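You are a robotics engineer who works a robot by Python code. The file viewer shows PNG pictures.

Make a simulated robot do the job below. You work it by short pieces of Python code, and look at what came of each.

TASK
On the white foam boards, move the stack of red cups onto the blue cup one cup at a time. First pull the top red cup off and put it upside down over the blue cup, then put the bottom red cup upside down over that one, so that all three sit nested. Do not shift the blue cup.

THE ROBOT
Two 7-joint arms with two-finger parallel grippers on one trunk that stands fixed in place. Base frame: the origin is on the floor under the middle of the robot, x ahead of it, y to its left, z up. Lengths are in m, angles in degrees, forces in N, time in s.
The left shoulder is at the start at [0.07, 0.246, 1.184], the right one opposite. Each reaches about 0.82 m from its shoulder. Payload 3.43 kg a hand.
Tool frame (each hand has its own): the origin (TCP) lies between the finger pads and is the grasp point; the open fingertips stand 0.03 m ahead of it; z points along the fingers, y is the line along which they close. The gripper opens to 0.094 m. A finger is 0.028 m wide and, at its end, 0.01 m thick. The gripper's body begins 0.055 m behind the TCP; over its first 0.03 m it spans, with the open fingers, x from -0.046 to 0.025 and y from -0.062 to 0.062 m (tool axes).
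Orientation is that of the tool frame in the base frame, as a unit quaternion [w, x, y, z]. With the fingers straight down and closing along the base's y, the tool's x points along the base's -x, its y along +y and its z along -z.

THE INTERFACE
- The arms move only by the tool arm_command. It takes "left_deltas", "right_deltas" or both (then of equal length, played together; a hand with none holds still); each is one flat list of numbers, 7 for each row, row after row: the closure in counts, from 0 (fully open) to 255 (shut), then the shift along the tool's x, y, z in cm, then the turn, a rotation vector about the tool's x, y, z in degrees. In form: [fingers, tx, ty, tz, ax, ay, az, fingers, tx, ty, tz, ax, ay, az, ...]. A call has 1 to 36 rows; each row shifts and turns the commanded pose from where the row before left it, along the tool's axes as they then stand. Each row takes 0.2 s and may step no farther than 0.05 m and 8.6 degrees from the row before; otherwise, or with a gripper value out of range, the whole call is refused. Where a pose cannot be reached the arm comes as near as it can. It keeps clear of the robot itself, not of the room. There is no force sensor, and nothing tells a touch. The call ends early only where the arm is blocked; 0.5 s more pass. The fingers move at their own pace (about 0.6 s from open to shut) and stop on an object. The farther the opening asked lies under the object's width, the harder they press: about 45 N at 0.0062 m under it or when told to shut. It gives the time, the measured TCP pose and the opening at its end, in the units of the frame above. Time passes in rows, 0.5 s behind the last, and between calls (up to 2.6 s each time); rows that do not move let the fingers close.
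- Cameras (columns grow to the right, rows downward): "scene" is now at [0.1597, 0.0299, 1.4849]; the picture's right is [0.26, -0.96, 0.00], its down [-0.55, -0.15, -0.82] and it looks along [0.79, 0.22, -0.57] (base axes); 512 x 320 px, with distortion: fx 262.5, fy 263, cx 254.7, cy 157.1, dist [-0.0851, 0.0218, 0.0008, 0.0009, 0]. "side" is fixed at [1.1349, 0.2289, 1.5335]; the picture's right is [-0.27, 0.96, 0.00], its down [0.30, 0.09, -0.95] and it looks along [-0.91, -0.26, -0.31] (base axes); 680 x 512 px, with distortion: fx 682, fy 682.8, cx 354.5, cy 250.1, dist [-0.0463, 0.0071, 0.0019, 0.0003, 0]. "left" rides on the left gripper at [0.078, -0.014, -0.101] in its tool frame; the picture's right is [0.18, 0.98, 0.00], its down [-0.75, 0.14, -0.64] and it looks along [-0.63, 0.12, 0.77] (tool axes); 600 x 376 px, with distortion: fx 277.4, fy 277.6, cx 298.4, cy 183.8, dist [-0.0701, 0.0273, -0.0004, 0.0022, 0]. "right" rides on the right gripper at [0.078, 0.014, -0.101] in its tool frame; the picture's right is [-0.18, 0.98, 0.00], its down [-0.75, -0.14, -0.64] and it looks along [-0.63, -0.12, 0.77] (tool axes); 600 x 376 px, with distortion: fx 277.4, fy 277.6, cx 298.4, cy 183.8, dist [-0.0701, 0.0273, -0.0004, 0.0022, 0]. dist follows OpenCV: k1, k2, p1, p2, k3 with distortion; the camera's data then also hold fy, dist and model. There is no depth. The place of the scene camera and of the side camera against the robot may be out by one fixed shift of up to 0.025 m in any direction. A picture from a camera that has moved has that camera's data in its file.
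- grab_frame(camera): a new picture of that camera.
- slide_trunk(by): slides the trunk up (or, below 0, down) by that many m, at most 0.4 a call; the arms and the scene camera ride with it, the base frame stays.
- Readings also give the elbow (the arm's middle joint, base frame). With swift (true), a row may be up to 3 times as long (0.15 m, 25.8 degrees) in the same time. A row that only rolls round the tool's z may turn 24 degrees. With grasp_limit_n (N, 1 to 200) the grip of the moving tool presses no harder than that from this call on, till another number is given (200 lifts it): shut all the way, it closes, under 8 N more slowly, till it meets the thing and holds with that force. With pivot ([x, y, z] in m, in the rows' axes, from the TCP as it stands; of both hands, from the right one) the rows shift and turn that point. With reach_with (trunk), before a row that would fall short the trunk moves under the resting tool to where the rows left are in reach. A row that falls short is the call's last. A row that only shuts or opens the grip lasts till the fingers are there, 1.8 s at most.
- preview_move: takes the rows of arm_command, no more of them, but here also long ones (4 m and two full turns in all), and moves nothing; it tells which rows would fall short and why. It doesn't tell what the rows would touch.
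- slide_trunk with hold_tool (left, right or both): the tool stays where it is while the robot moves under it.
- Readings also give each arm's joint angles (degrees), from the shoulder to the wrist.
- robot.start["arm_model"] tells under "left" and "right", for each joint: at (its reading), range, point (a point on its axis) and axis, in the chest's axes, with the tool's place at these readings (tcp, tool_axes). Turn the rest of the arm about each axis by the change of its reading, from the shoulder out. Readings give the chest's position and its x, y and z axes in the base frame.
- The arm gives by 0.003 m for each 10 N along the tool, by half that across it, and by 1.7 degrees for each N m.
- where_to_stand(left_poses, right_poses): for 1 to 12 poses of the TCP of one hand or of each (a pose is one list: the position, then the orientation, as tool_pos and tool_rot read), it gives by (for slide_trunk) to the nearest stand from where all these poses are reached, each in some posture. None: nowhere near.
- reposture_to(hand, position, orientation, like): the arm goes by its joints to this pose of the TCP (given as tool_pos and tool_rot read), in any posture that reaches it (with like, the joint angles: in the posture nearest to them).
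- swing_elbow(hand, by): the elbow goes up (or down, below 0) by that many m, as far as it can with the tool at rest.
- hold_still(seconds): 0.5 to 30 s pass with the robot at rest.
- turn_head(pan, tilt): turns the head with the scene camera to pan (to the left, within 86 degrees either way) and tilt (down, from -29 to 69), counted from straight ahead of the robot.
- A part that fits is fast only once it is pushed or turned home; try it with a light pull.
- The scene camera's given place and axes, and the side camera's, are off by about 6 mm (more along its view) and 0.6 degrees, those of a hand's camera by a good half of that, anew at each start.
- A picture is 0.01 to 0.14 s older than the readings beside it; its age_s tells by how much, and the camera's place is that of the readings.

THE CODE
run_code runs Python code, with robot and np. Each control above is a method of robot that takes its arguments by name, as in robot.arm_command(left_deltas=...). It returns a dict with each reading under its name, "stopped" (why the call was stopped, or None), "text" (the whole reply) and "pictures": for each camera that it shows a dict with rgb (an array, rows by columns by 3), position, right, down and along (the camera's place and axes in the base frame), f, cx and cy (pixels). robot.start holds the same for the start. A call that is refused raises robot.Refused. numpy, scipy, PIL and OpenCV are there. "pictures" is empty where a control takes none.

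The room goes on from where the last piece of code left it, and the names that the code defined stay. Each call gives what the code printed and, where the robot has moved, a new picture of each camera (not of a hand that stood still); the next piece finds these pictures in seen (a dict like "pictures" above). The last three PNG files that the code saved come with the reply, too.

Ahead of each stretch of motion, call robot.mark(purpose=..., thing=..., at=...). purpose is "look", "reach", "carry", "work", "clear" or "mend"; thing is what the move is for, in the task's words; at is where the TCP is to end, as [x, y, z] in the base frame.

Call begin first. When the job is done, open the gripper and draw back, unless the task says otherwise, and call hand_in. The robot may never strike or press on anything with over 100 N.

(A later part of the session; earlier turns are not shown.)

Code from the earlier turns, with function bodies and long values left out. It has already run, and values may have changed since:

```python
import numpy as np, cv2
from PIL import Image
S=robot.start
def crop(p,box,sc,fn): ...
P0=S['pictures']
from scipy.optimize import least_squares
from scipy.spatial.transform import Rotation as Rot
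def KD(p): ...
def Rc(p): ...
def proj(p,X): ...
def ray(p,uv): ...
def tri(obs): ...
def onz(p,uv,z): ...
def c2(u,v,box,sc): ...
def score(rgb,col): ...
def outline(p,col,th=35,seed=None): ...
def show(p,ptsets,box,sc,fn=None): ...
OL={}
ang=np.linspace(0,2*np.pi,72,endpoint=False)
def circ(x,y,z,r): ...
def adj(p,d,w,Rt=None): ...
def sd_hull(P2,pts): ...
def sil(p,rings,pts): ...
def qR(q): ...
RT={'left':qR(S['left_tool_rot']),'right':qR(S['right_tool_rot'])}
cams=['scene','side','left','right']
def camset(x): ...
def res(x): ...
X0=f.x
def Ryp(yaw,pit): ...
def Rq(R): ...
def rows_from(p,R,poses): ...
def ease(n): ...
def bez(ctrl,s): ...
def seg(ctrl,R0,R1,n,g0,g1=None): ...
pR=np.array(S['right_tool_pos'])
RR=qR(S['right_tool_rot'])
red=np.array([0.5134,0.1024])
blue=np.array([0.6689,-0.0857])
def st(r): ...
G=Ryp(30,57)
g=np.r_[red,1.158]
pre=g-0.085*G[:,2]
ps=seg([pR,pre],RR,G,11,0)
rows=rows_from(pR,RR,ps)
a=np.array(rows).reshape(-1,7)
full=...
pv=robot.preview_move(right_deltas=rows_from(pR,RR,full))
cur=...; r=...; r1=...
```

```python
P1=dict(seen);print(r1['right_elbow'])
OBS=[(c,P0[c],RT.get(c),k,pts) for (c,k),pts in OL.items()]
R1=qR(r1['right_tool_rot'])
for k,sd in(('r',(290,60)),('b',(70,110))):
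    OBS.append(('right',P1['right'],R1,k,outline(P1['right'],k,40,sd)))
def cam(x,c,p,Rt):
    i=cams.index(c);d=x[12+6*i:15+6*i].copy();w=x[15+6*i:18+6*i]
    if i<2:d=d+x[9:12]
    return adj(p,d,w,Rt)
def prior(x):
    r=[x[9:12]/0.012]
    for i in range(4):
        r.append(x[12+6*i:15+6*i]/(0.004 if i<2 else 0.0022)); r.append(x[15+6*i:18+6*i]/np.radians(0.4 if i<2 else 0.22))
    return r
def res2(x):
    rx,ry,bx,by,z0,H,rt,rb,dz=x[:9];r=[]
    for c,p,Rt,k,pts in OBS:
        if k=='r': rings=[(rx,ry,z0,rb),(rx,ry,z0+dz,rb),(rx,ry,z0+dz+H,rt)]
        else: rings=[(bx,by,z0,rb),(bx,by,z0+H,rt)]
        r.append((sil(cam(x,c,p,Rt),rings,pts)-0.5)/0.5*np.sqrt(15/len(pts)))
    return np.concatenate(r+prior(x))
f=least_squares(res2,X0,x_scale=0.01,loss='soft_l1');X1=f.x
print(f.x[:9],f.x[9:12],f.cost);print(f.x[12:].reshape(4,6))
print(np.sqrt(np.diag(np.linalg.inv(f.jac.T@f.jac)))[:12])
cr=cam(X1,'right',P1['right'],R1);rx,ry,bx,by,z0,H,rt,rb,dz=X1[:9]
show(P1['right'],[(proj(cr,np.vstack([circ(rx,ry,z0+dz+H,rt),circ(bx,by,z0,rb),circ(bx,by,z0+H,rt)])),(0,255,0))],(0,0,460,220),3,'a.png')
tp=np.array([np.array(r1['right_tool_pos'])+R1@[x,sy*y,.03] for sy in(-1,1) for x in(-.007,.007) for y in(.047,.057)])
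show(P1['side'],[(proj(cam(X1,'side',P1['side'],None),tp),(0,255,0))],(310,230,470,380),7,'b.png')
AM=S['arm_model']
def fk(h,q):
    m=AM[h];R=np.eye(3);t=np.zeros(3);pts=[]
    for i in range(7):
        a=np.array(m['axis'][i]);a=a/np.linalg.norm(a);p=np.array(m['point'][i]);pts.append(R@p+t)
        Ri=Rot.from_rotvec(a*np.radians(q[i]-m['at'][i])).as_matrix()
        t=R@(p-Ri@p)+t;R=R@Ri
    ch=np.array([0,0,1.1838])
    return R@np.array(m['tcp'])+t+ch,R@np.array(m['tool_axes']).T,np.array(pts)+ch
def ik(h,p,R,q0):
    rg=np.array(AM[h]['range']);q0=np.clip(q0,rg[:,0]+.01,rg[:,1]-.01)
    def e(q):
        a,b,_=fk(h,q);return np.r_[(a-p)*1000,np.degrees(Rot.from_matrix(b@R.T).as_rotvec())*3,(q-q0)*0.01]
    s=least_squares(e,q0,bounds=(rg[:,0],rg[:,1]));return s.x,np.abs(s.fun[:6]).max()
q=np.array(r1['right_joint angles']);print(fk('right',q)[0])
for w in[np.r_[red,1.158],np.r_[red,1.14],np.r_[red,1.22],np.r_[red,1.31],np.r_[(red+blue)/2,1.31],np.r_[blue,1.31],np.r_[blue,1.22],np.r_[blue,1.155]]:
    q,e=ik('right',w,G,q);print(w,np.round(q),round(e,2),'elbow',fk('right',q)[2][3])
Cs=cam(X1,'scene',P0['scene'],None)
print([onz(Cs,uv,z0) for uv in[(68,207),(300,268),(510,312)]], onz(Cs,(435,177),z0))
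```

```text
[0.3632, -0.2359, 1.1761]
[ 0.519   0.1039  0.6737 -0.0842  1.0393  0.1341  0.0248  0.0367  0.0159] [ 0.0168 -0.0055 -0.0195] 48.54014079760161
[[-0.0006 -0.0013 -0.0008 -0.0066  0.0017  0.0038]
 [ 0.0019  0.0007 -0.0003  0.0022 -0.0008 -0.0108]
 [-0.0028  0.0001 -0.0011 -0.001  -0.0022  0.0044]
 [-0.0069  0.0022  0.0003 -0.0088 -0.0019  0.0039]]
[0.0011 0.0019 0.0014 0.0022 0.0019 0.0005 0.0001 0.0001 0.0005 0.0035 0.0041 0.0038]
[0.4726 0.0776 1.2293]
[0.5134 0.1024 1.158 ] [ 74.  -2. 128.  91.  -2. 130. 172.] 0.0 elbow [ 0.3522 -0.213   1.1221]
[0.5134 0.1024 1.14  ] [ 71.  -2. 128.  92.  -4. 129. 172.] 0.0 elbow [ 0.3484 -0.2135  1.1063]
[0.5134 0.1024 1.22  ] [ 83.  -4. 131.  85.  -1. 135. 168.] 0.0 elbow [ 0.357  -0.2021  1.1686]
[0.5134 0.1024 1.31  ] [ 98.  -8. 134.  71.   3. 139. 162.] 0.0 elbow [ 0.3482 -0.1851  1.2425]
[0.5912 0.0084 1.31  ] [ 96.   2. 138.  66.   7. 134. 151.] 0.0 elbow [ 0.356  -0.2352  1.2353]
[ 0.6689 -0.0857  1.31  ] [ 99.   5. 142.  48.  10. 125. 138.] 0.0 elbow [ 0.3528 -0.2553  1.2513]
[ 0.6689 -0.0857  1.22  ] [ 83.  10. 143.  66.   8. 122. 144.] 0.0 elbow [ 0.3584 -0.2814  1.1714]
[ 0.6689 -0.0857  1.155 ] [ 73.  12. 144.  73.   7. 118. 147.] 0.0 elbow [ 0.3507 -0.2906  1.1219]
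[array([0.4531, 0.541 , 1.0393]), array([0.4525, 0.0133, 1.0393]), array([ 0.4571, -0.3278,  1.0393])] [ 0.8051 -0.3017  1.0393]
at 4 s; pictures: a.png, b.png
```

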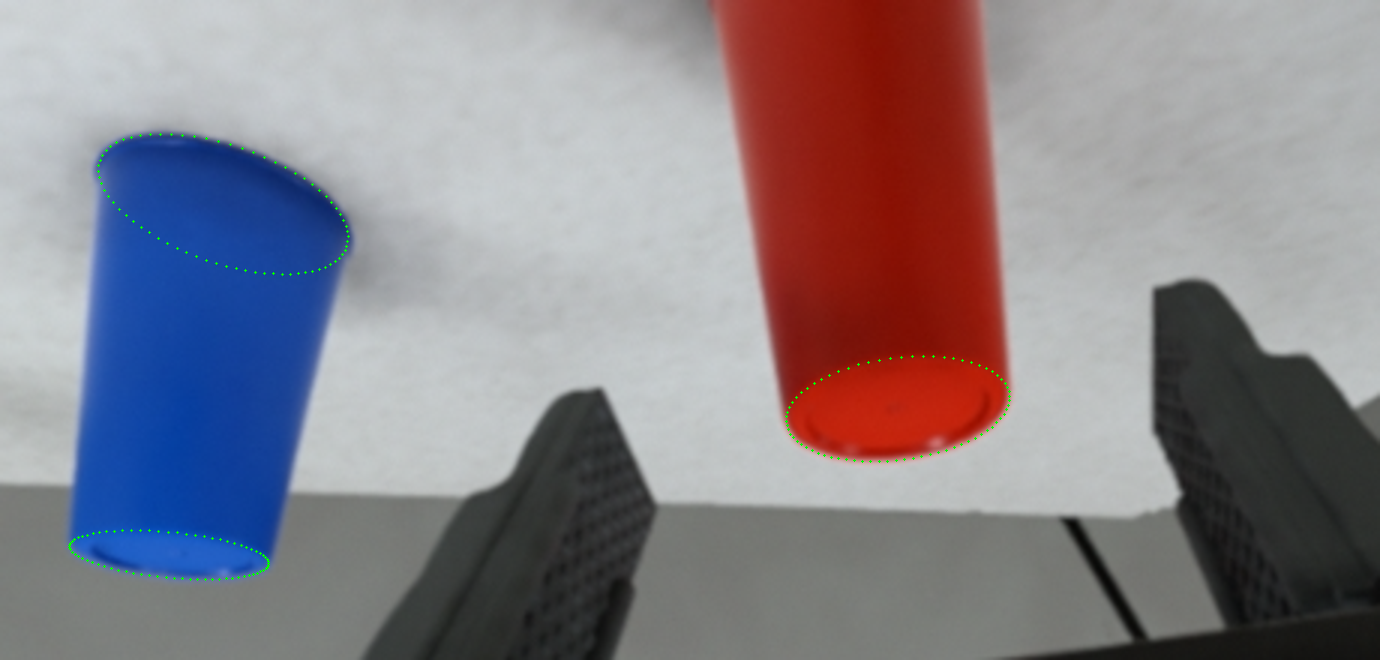

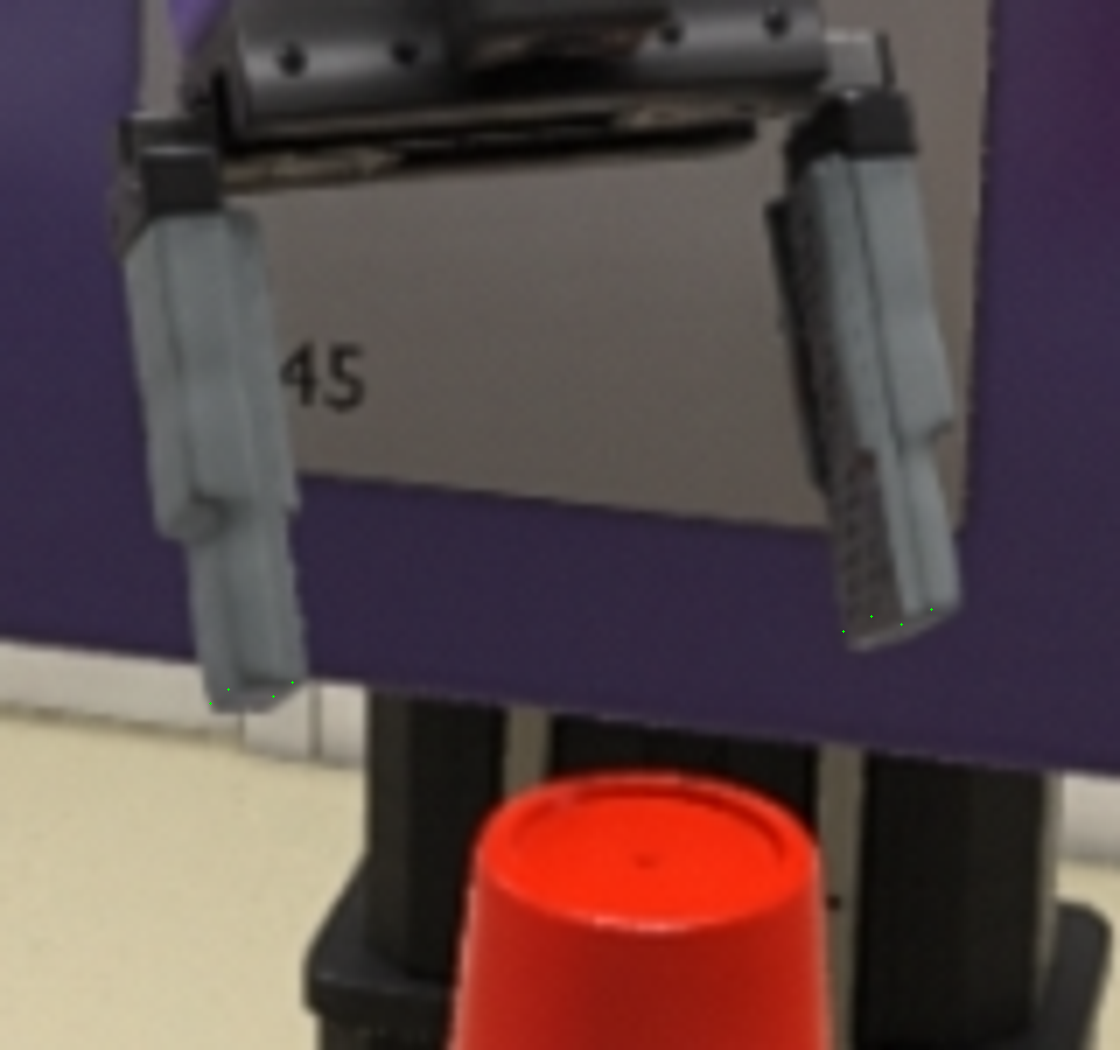

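```python
def TP(r,h): return np.array(r[h+'_tool_pos']),qR(r[h+'_tool_rot'])
FT=[] # cam, pic, Rt, tool pose, function(w,zt)->tool point, uv, sigma
pr1=TP(r1,'right')
for (sx,sy),uv in {(1,-1):(601,389),(-1,-1):(655,505),(1,1):(1154,289),(-1,1):(1154,430)}.items():
    FT.append(('right',P1['right'],R1,pr1,(sx,sy*.0471),c2(*uv,(0,0),3),0.8))
for sy,uv in((-1,(257,702)),(1,(905,630))):
    FT.append(('side',P1['side'],None,pr1,(0,sy*.052),c2(*uv,(310,230),7),0.8))
for h,sy,uv in(('right',-1,(78,90)),('right',1,(247,98)),('left',-1,(913,217)),('left',1,(1143,235))):
    FT.append(('side',P0['side'],None,TP(S,h),(0,sy*.052),c2(*uv,(70,100),2),1.2))
def res3(x):
    r=[res2(x)];w,zt=x[36:38]
    for c,p,Rt,(tp,tR),(sx,y),uv,sg in FT:
        r.append((proj(cam(x,c,p,Rt),tp+tR@[sx*w,y,zt])[0]-uv)/sg)
    r.append([(zt-.03)/.001])
    return np.concatenate(r)
f=least_squares(res3,np.r_[X1,.01,.03],x_scale=0.01,loss='soft_l1');X2=f.x
print(f.x[:9],f.x[9:12],f.x[36:],f.cost);print(f.x[12:36].reshape(4,6));print(f.fun[-21:])
print(np.sqrt(np.diag(np.linalg.inv(f.jac.T@f.jac)))[:12])
```

```text
[ 0.5166  0.1019  0.6714 -0.086   1.0387  0.1339  0.0247  0.0367  0.0157] [ 0.0139 -0.0062 -0.0197] [0.0131 0.0304] 63.98142266110624
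[[ 0.0002 -0.0024 -0.0022 -0.0073  0.0011  0.004 ]
 [ 0.0008  0.0016  0.0008  0.0038 -0.0029 -0.006 ]
 [-0.0004 -0.0017  0.0002 -0.     -0.0019  0.0036]
 [-0.0042  0.0024  0.0009 -0.0049 -0.0025  0.0046]]
[ 1.3711 -0.4274  1.4467  0.1381 -0.9378 -0.3543 -0.8946 -1.9801  0.6269 -0.5243 -0.8729 -0.4145  0.0584 -1.4174 -0.2312 -1.2778  0.1647 -2.5003 -1.3734
 -3.1815  0.3643]
[0.0006 0.0005 0.0008 0.0007 0.001  0.0004 0.0001 0.0001 0.0004 0.0032 0.0038 0.0038]
at 4 s; pictures: none, as the robot has not moved
```

```python
red=X2[0:2].copy();blue=X2[2:4].copy()
g=np.r_[red,1.158]
def go(ps,**kw):
    global cur,r
    rows=rows_from(cur,G,ps)
    pv=robot.preview_move(right_deltas=rows)
    if 'every row' not in pv['text']: print('NOT RUN',pv['text']);return None
    r=robot.arm_command(right_deltas=rows,**kw);cur=np.array(ps[-1][1]);st(r);print(' cmd',cur,'meas-cmd',np.array(r['right_tool_pos'])-cur,'elbow',r['right_elbow']);return r
robot.mark(purpose='reach',thing='top red cup',at=[float(v) for v in g])
r2=go(seg([cur,g+[.0005,.001,.001]],G,G,5,0,40))
```

```text
stopped None t 5.7 pos [0.5179, 0.1022, 1.1578] open 0.0795 J [75.4, -1.5, 127.4, 89.8, 0.3, 128.4, 173.4] chest [-0.0016, 0.0009, 1.1828]
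 ori err deg [-0.0941  0.1556 -0.046 ]
 cmd [0.5171 0.1029 1.159 ] meas-cmd [ 0.0008 -0.0007 -0.0012] elbow [0.3535, -0.2134, 1.1301]
at 6 s; pictures: scene, right, side
```

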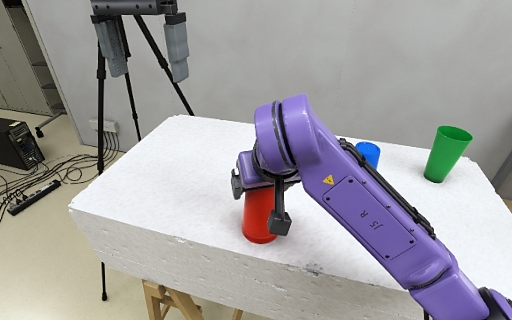

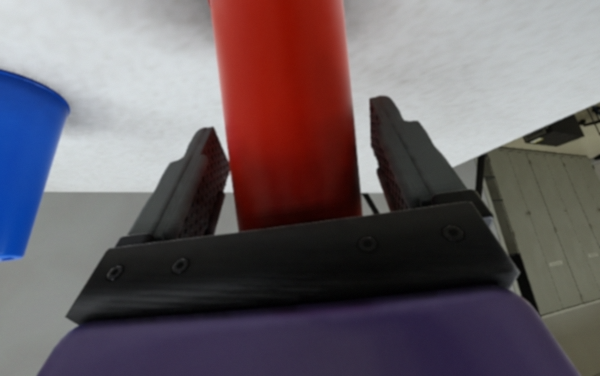

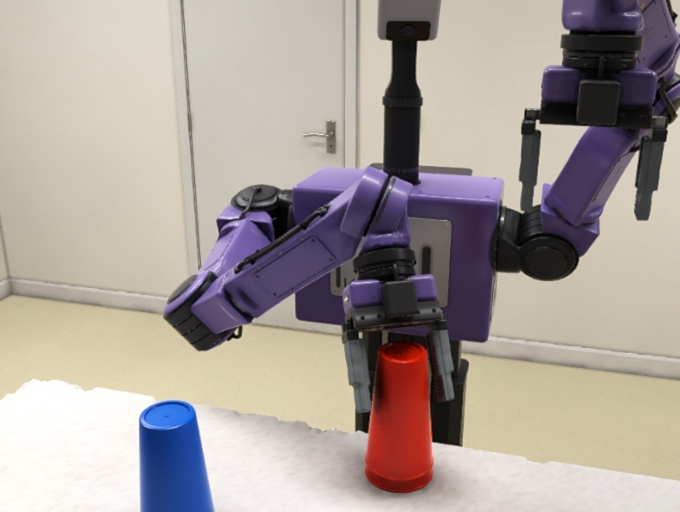

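```python
P2=dict(seen);p2,R2=TP(r2,'right')
o=outline(P2['right'],'r',40,(280,100));o=o[o[:,1]<150];o=o[(o[:,0]<360)&(o[:,0]>205)]
OBS.append(('right',P2['right'],R2,'r',o))
ob=outline(P2['right'],'b',40,(25,130));OBS.append(('right',P2['right'],R2,'b',ob))
f=least_squares(res3,X2,x_scale=0.01,loss='soft_l1');X3=f.x
print(f.x[:9],f.cost);print(f.x[12:36].reshape(4,6))
d=np.r_[X3[:2],p2[2]]-p2;print('cup-TCP lateral',d@G[:,1],'fwd',d@[np.cos(np.radians(30)),.5,0])
show(P2['right'],[(o,(0,255,0)),(ob,(0,255,0))],(0,0,460,270),3,'a.png')
crop(P2['side'],(330,290,470,500),5,'b.png')
```

```text
[ 0.5176  0.1041  0.675  -0.082   1.0384  0.1342  0.0247  0.0368  0.016 ] 173.83879917440947
[[ 0.0011 -0.0064 -0.0022 -0.0077  0.0021  0.0168]
 [-0.      0.0043  0.0008  0.008  -0.0035  0.0004]
 [ 0.0005 -0.0009 -0.0007 -0.001  -0.0014 -0.009 ]
 [-0.0044  0.0004  0.0023 -0.0131 -0.0104 -0.0049]]
cup-TCP lateral 0.0017822345229064269 fwd 0.0006624205227090043
at 6 s; pictures: a.png, b.png
```

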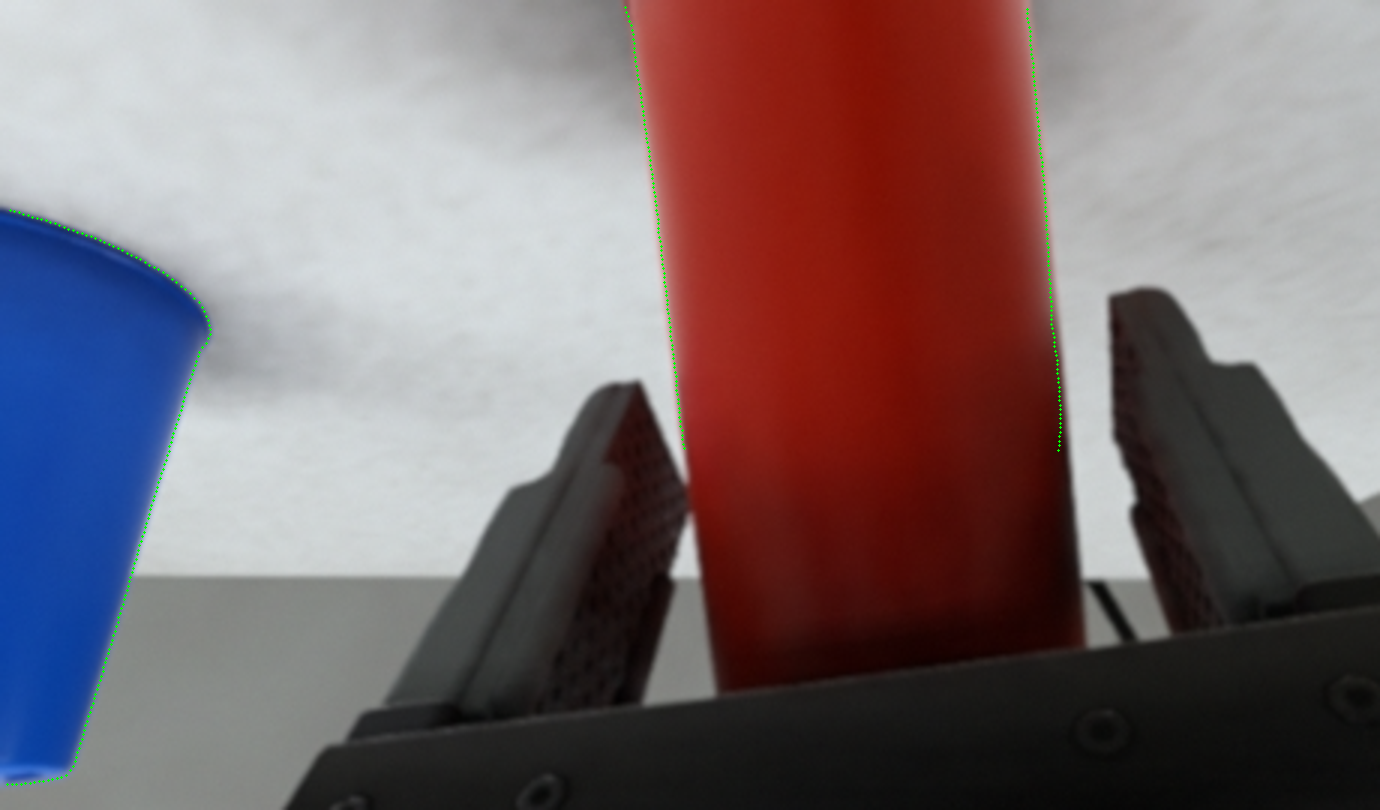

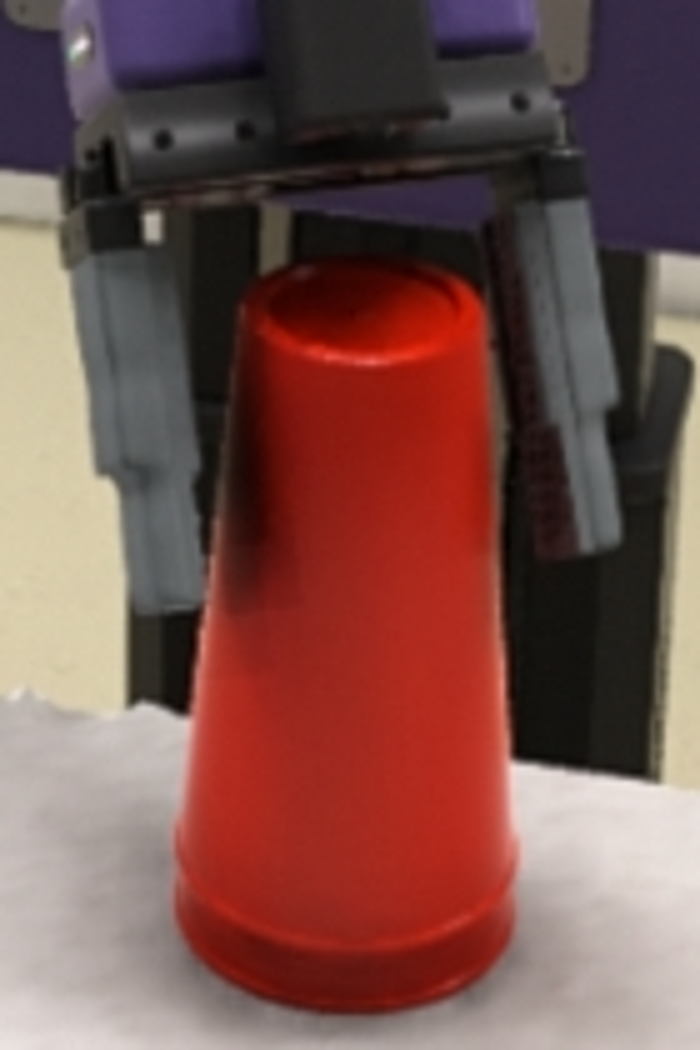

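```python
OBS=OBS[:-2]
cr=cam(X2,'right',P2['right'],R2)
oo=o[o[:,1]<110]
rx,ry,bx,by,z0,H,rt,rb,dz=X2[:9]
ff=least_squares(lambda v:np.r_[sil(cr,[(v[0],v[1],z0+dz,rb-.0008),(v[0],v[1],z0+dz+H,rt)],oo)-v[2],(v[2]-0)*10],[rx,ry,0],x_scale=[.01,.01,1])
d=np.r_[ff.x[:2],p2[2]]-p2;print(ff.x,ff.cost,'lat',d@G[:,1],'fwd',d@[np.cos(np.radians(30)),.5,0])
for sy,uv in((-1,(640,382)),(1,(1110,297))): print(proj(cr,p2+R2@[X2[36],sy*.03975,X2[37]]),c2(*uv,(0,0),3))
cs=cam(X2,'side',P2['side'],None)
for sy,uv in((-1,(168,608)),(1,(580,552))): print(proj(cs,p2+R2@[0,sy*.04475,X2[37]]),c2(*uv,(330,290),5))
```

```text
[0.5115 0.1022 0.0366] 26.8117192833286 lat 0.003161934174191107 fwd -0.005565721312766189
[[210.9331 126.0665]] (213.0, 127.0)
[[362.836   98.2375]] (369.6666666666667, 98.66666666666667)
[[364.4568 411.6731]] (363.2, 411.2)
[[445.4509 400.391 ]] (445.6, 400.0)
at 6 s; pictures: none, as the robot has not moved
```

```python
for P,rr in((P0,S),(P1,r1),(P2,r2)):
    p,R=TP(rr,'right');c=P['right'];print(R.T@(c['position']-p),(Rc(c)@R).ravel(),c['age_s'])
    c=rr['pictures'].get('right')
    if c: print('  own',R.T@(c['position']-p),(Rc(c)@R).ravel(),c['age_s'])
crop(P2['right'],(170,100,260,190),10,'a.png');crop(P2['right'],(340,80,430,170),10,'b.png')
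```

```text
[ 0.077   0.014  -0.0997] [-0.1831  0.9831 -0.001  -0.7537 -0.141  -0.6419 -0.6312 -0.1168  0.7668] 0.038
  own [ 0.077   0.014  -0.0997] [-0.1831  0.9831 -0.001  -0.7537 -0.141  -0.6419 -0.6312 -0.1168  0.7668] 0.038
[ 0.0773  0.014  -0.0995] [-0.1851  0.9828  0.0025 -0.7525 -0.1401 -0.6435 -0.632  -0.1209  0.7655] 0.055
[ 0.0777  0.0155 -0.1014] [-0.1828  0.9831 -0.002  -0.7527 -0.1412 -0.6431 -0.6325 -0.116   0.7658] 0.035
at 6 s; pictures: a.png, b.png
```

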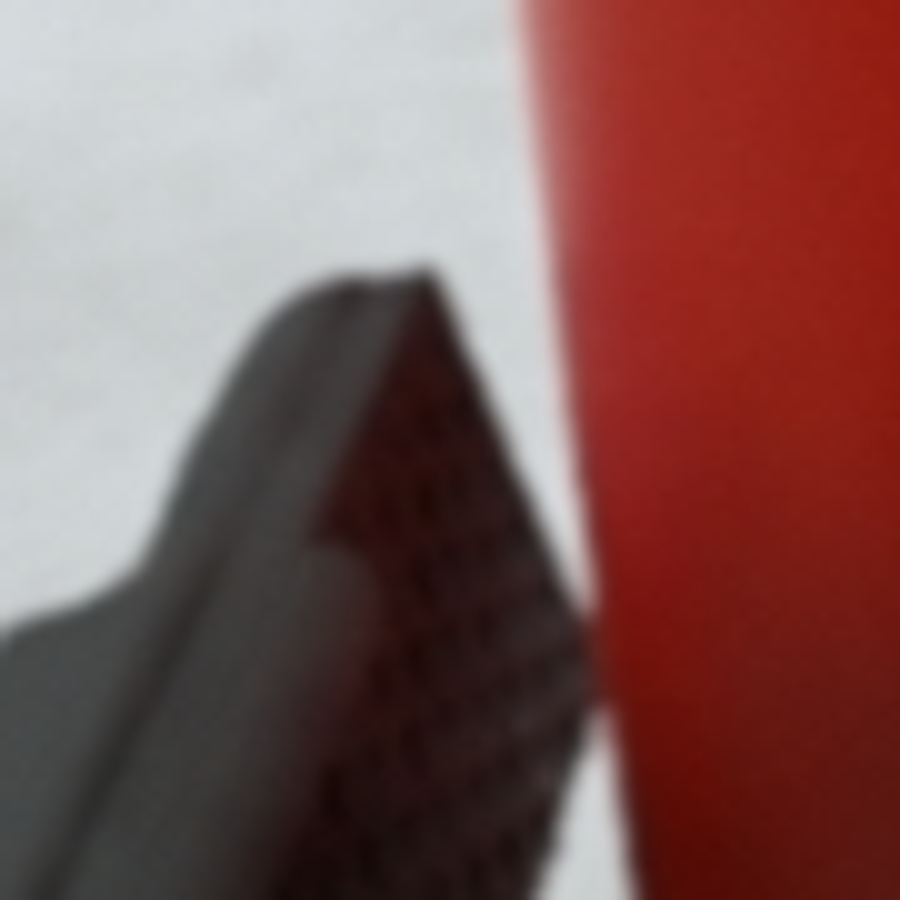

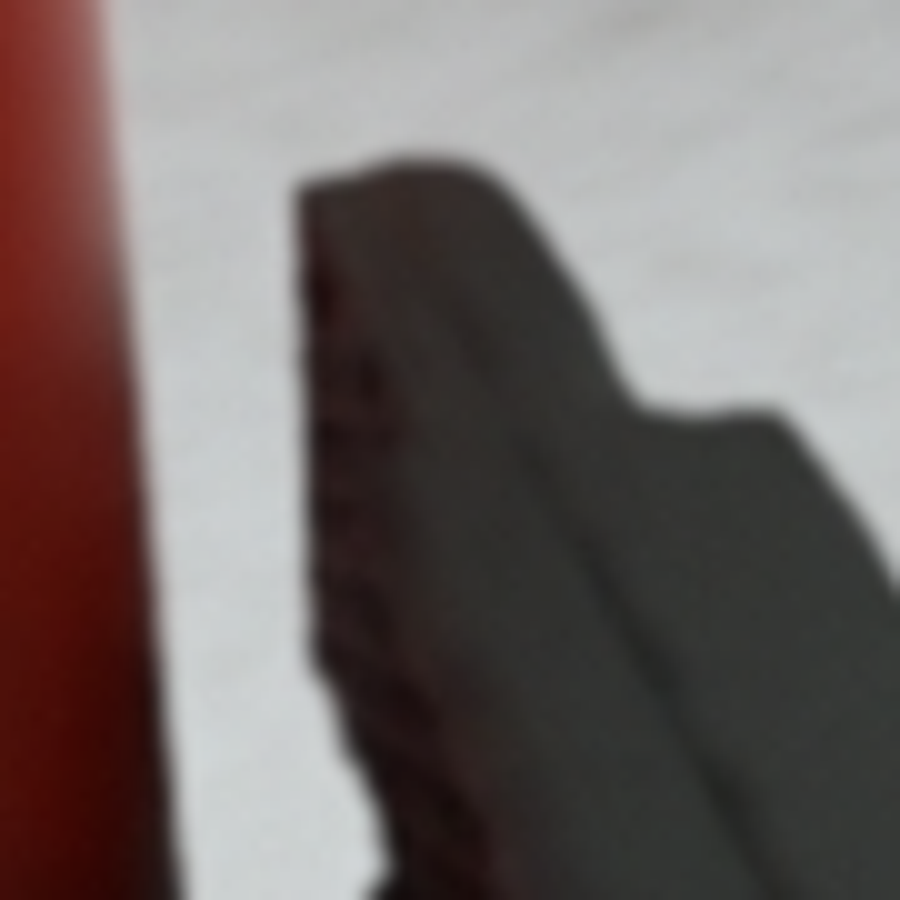

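```python
t=cur+0.001*G[:,1]
r3=go([(70,t,G),(255,t,G),(255,t,G)],grasp_limit_n=8)
```

```text
stopped None t 7.6 pos [0.518, 0.105, 1.1581] open 0.0603 J [75.5, -1.6, 127.3, 89.7, 0.3, 128.6, 173.5] chest [-0.0015, 0.001, 1.1828]
 ori err deg [-0.1172  0.1158  0.0886]
 cmd [0.5166 0.1038 1.159 ] meas-cmd [ 0.0014  0.0012 -0.0009] elbow [0.3538, -0.2134, 1.1285]
at 8 s; pictures: scene, right, side
```

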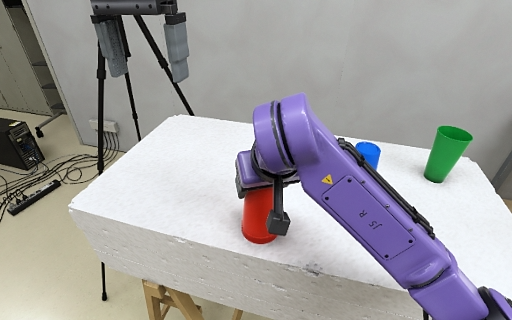

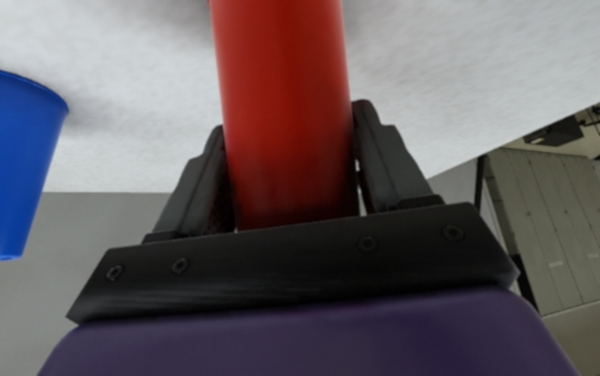

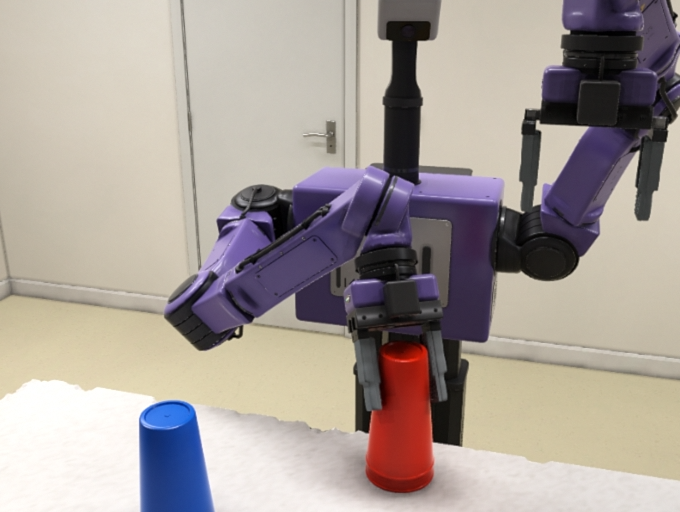

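```python
P3=dict(seen);gr1=cur.copy()
robot.mark(purpose='work',thing='top red cup',at=[float(v) for v in cur+[0,0,.14]])
r4=go(seg([cur,cur+[0,0,.02]],G,G,3,255))
p=robot.grab_frame(camera='side')['pictures']['side']
box=(330,290,470,505)
Image.fromarray(np.hstack([show(P3['side'],[],box,4),show(p,[],box,4)])).save('a.png')
```

```text
stopped None t 8.7 pos [0.516, 0.1024, 1.178] open 0.06 J [78.3, -2.0, 128.0, 88.3, 1.2, 130.2, 172.4] chest [-0.0015, 0.0011, 1.1828]
 ori err deg [-0.1172  0.1158  0.0886]
 cmd [0.5166 0.1038 1.179 ] meas-cmd [-0.0006 -0.0014 -0.001 ] elbow [0.355, -0.2125, 1.1411]
at 9 s; pictures: scene, right, side, a.png
```

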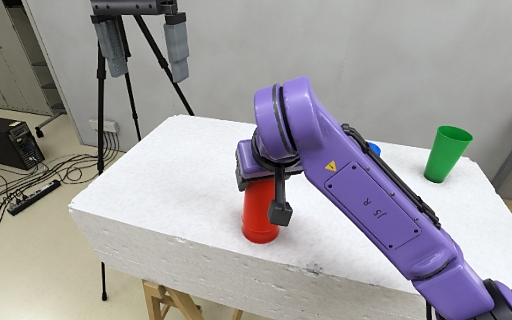

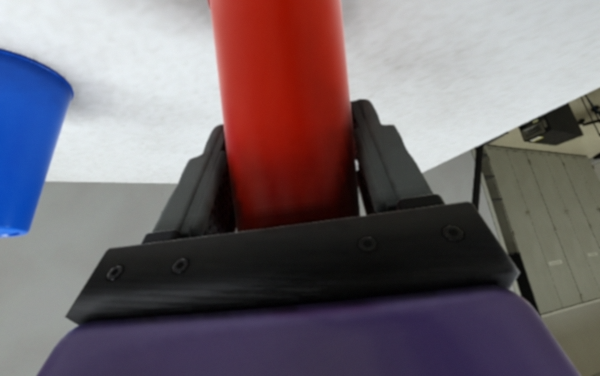

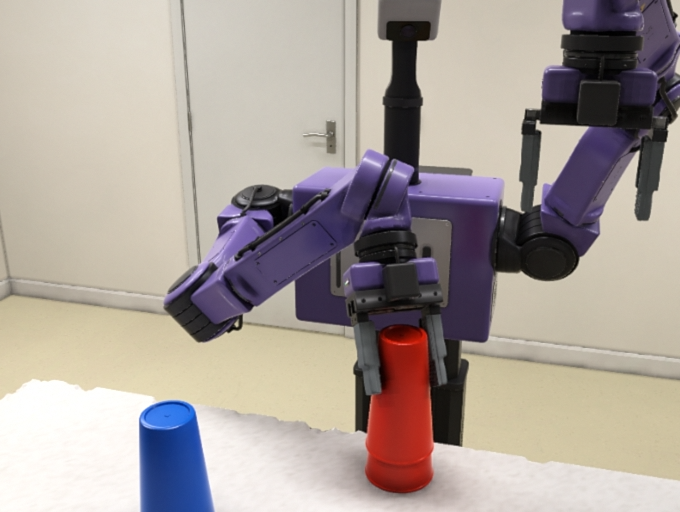

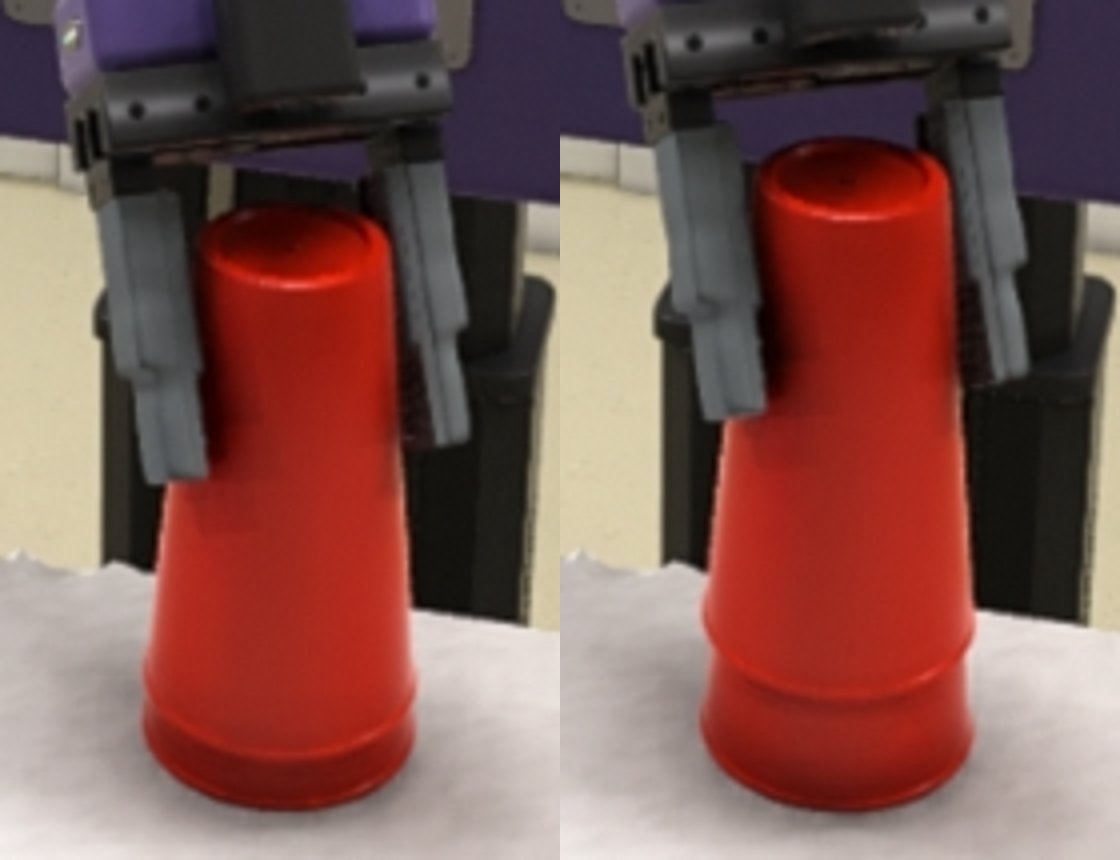

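```python
off=gr1[:2]-X2[:2]*1.0
print('cmd offset at grasp',off)
a=np.r_[cur[:2],1.288];b=np.r_[blue+[0,.001],1.292]
ps=[(255,cur+(a-cur)*s,G) for s in(.15,.4,.7,1.)]
ps+=[(255,bez([a,np.r_[a[:2],1.33],np.r_[b[:2],1.33],b],s),G) for s in(.14,.27,.38,.49,.6,.71,.82,.92,1.)]
robot.mark(purpose='carry',thing='top red cup',at=[float(b[0]),float(b[1]),1.16])
r5=go(ps)
```

```text
cmd offset at grasp [0.     0.0019]
stopped None t 11.8 pos [0.6723, -0.0856, 1.2921] open 0.06 J [99.1, 9.2, 133.5, 50.7, 21.4, 119.2, 144.1] chest [0.001, 0.0014, 1.1825]
 ori err deg [-0.0318 -0.2025  0.0633]
 cmd [ 0.6714 -0.085   1.292 ] meas-cmd [ 0.0009 -0.0006  0.0001] elbow [0.3542, -0.2704, 1.2495]
at 12 s; pictures: scene, right, side
```

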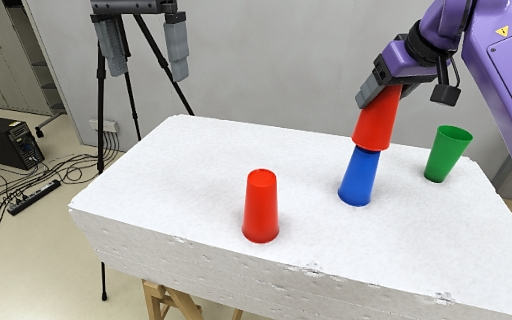

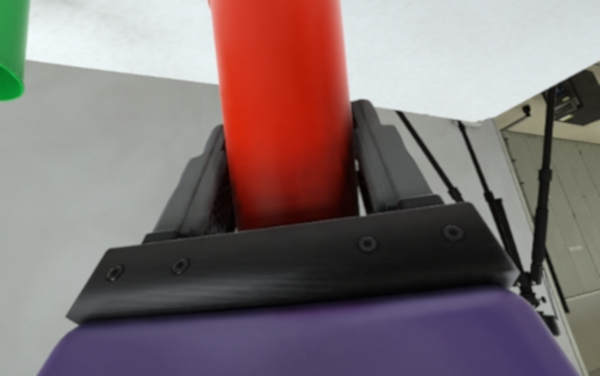

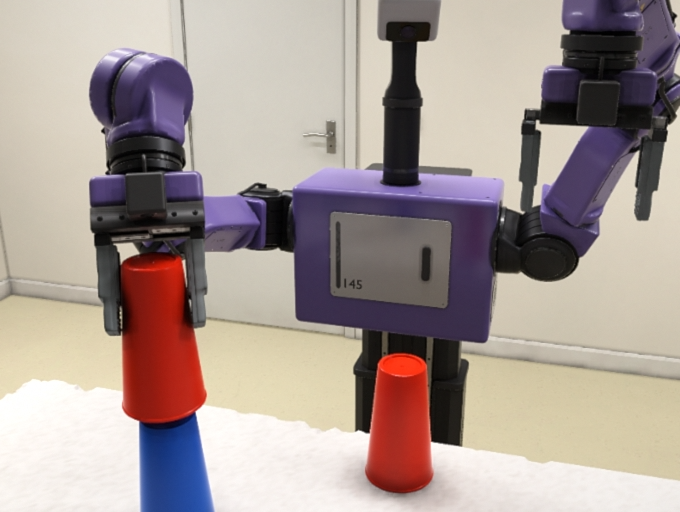

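```python
def grab(): return {c:robot.grab_frame(camera=c)['pictures'][c] for c in('scene','side','left')}
P5=grab()
CC={c:cam(X2,c,P5[c],RT.get(c)) for c in P5}
def cup3(v): # rim centre xyz, top dx, dy
    ax=np.array([v[3],v[4],H]);ax/=np.linalg.norm(ax);e1=np.cross([0,1,0],ax);e1/=np.linalg.norm(e1);e2=np.cross(ax,e1)
    ring=np.outer(np.cos(ang),e1)+np.outer(np.sin(ang),e2)
    return np.vstack([v[:3]+rb*ring,v[:3]+H*ax+rt*ring])
def fitcup(P,CC,col,v0,free,tol=3.5,cs=('scene','side','left')):
    v0=np.array(v0,float);pts={}
    for c in cs:
        mid=proj(CC[c],v0[:3]+[0,0,.03])[0];h,w=P[c]['rgb'].shape[:2]
        mid=np.clip(mid,3,[w-4,h-4])
        if score(P[c]['rgb'],col)[int(mid[1]),int(mid[0])]<40: continue
        pts[c]=outline(P[c],col,40,mid)
    v=v0.copy()
    for tl in(tol*2,tol,1.5):
        sel={c:q[np.abs(sd_hull(proj(CC[c],cup3(v)),q)-.5)<tl] for c,q in pts.items()}
        sel={c:q for c,q in sel.items() if len(q)>5}
        def e(u):
            w=v.copy();w[free]=u
            return np.concatenate([sd_hull(proj(CC[c],cup3(w)),q)-.5 for c,q in sel.items()])
        s=least_squares(e,v[free],x_scale=.01,loss='cauchy',f_scale=.5);v[free]=s.x
    print(col,v,'rms',np.sqrt(np.mean(s.fun**2)).round(2),{c:len(q) for c,q in sel.items()})
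    return v
vh=fitcup(P5,CC,'r',[.6714,-.086,1.188,0,0],[0,1,2,3,4])
vb=fitcup(P5,CC,'b',[.6714,-.086,z0,0,0],[0,1])
vr=fitcup(P5,CC,'r',[.5166,.102,z0,0,0],[0,1,2])
def ov(P,CC,vs,boxes,fn):
    ims=[]
    for c,(box,sc) in boxes.items():
        ims.append(show(P[c],[(proj(CC[c],cup3(v))[::2],(0,255,0)) for v in vs],box,sc))
    h=max(i.shape[0] for i in ims);Image.fromarray(np.hstack([np.pad(i,((0,h-i.shape[0]),(0,0),(0,0))) for i in ims])).save(fn)
BX={'scene':((325,70,415,215),6),'side':((95,235,235,512),3),'left':((0,70,120,250),5)}
ov(P5,CC,[vh,vb],BX,'a.png')
```

```text
r [ 0.6735 -0.0855  1.1881 -0.0027 -0.001 ] rms 0.46 {'scene': 88, 'side': 205, 'left': 63}
b [ 0.6714 -0.086   1.0387  0.      0.    ] rms 0.32 {'scene': 90, 'side': 122, 'left': 115}
r [0.5167 0.1023 1.0394 0.     0.    ] rms 0.57 {'scene': 125, 'side': 235, 'left': 134}
at 12 s; pictures: a.png
```

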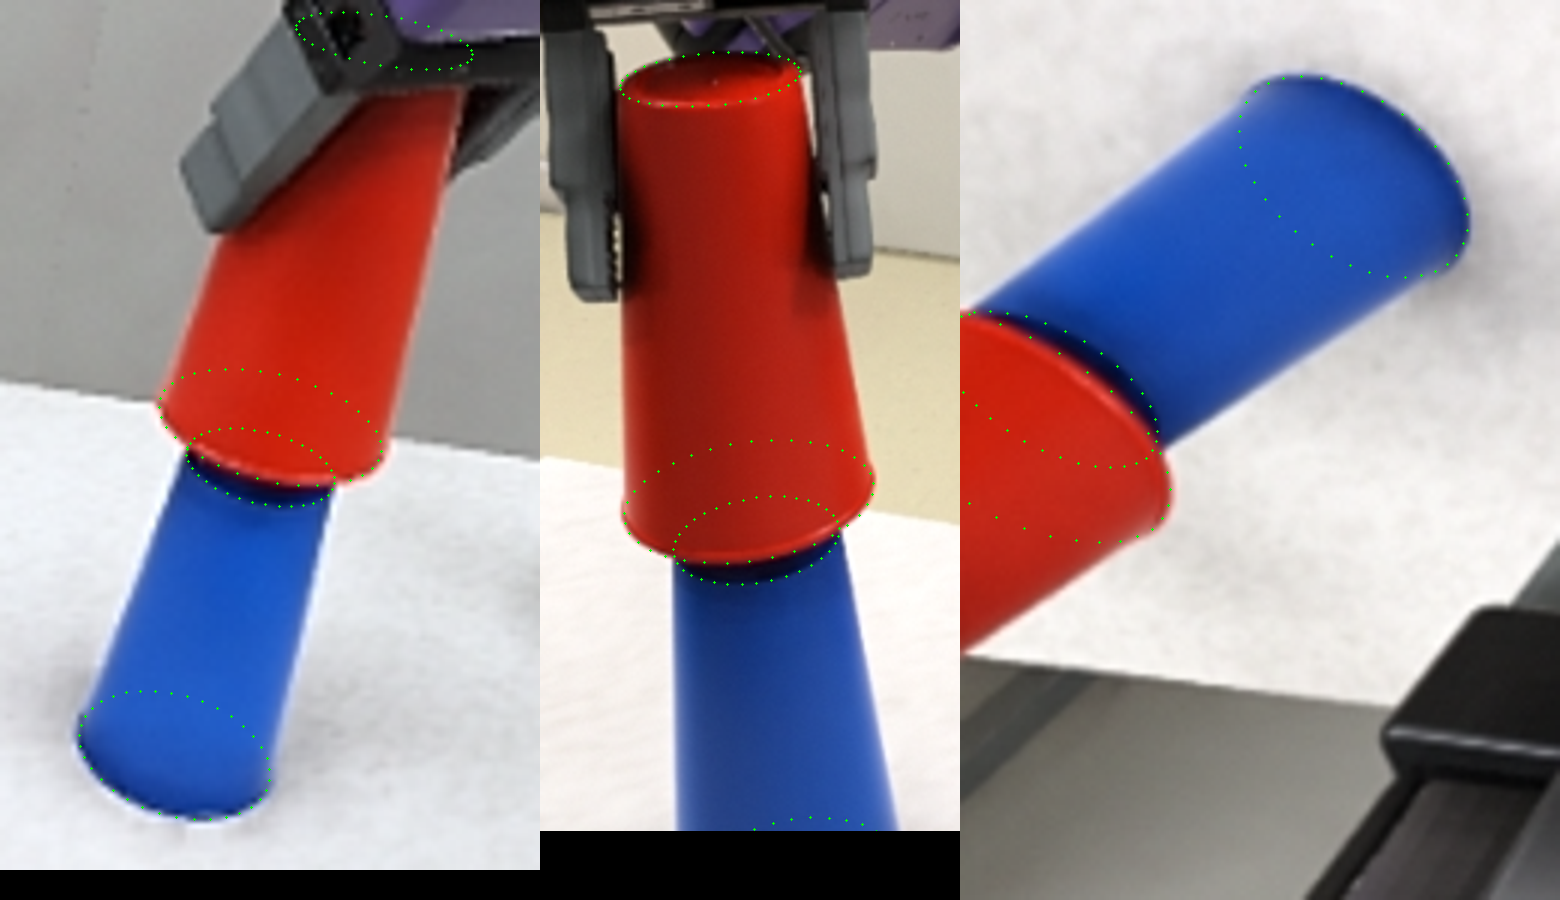

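```python
t=np.r_[cur[:2]+[-.001,0],1.166]
ps=[(255,np.r_[t[:2],cur[2]+(t[2]-cur[2])*s],G) for s in(.1,.28,.48,.66,.8,.9,.96,1.)]
r6=go(ps)
P6=grab();CC={c:cam(X2,c,P6[c],RT.get(c)) for c in P6}
vh=fitcup(P6,CC,'r',[.672,-.086,1.062,0,0],[0,1,2,3,4])
ov(P6,CC,[vh,vb],{'scene':((325,115,405,215),7),'side':((95,350,235,512),4),'left':((0,70,120,190),5)},'a.png')
```

```text
stopped None t 13.8 pos [0.6721, -0.0856, 1.1648] open 0.06 J [79.2, 16.6, 134.5, 71.5, 19.8, 111.6, 153.7] chest [0.0012, 0.0013, 1.1825]
 ori err deg [-0.0549 -0.2425  0.1979]
 cmd [ 0.6704 -0.085   1.166 ] meas-cmd [ 0.0017 -0.0006 -0.0012] elbow [0.3489, -0.3131, 1.1481]
r [ 0.6707 -0.0861  1.0624  0.0007  0.0016] rms 0.48 {'scene': 69, 'side': 136, 'left': 85}
at 14 s; pictures: scene, right, side, a.png
```

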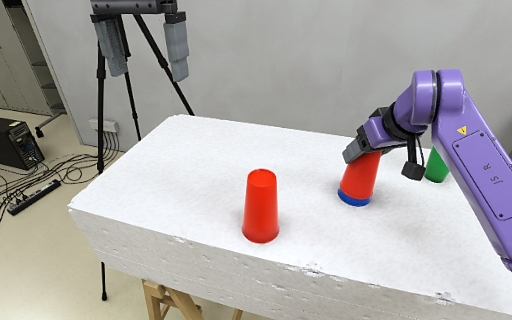

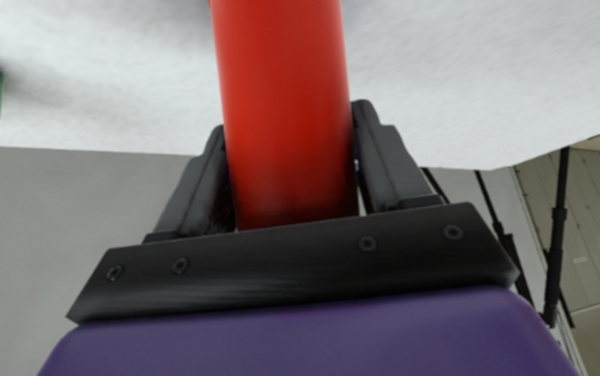

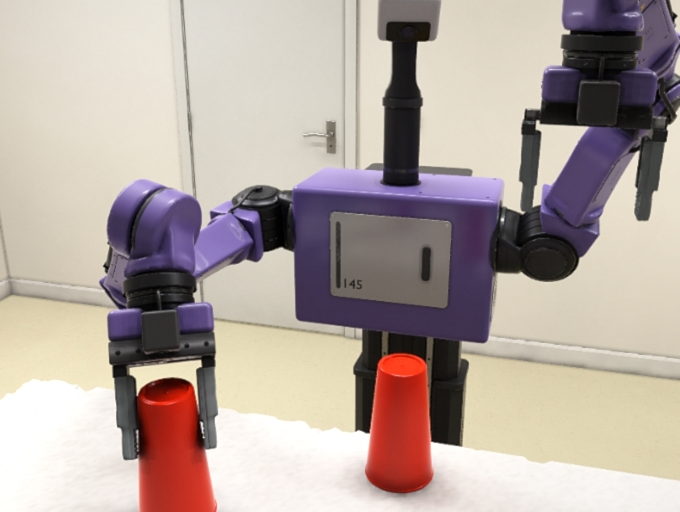

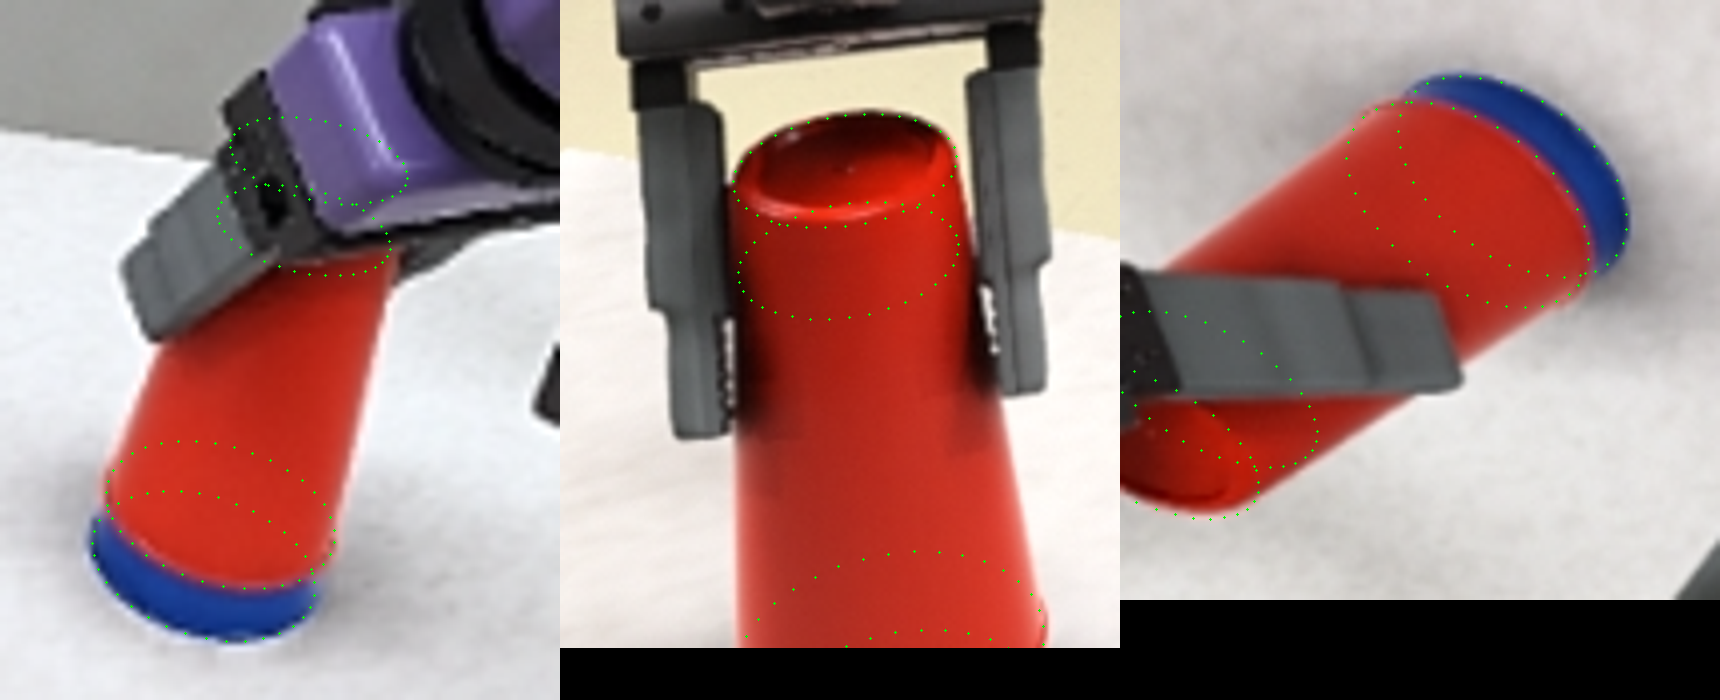

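```python
t=np.r_[cur[:2],1.159]
r7=go(seg([cur,t],G,G,2,255))
Z=G[:,2]
A=cur.copy();A1=A-0.095*Z
robot.mark(purpose='clear',thing='top red cup',at=[float(v) for v in A1])
r8=go([(10,A,G)]+seg([A,A1],G,G,4,10))
P8=grab();CC={c:cam(X2,c,P8[c],RT.get(c)) for c in P8}
v1=fitcup(P8,CC,'r',[.6714,-.086,1.055,0,0],[0,1,2])
vr=fitcup(P8,CC,'r',[.5166,.102,z0,0,0],[0,1,2])
ov(P8,CC,[v1,vb],{'scene':((325,115,405,215),7),'side':((95,350,235,512),4),'left':((0,70,120,190),5)},'a.png')
```

```text
stopped None t 14.6 pos [0.6703, -0.0862, 1.1585] open 0.0603 J [78.1, 16.9, 134.6, 72.3, 19.7, 111.0, 154.1] chest [0.0009, 0.0013, 1.1825]
 ori err deg [-0.0549 -0.2425  0.1979]
 cmd [ 0.6704 -0.085   1.159 ] meas-cmd [-0.0001 -0.0012 -0.0005] elbow [0.3506, -0.3089, 1.1446]
stopped None t 16.3 pos [0.6259, -0.1098, 1.2386] open 0.0899 J [86.3, 22.9, 134.0, 79.0, 22.6, 122.5, 152.2] chest [0.0008, 0.0013, 1.1824]
 ori err deg [-0.0549 -0.2425  0.1979]
 cmd [ 0.6256 -0.1108  1.2387] meas-cmd [ 0.0003  0.001  -0.0001] elbow [0.347, -0.3379, 1.1827]
r [ 0.6702 -0.0859  1.0548  0.      0.    ] rms 0.33 {'scene': 98, 'side': 188, 'left': 136}
r [0.5168 0.1022 1.0396 0.     0.    ] rms 0.6 {'scene': 125, 'side': 235, 'left': 135}
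at 16 s; pictures: scene, right, side, a.png
```

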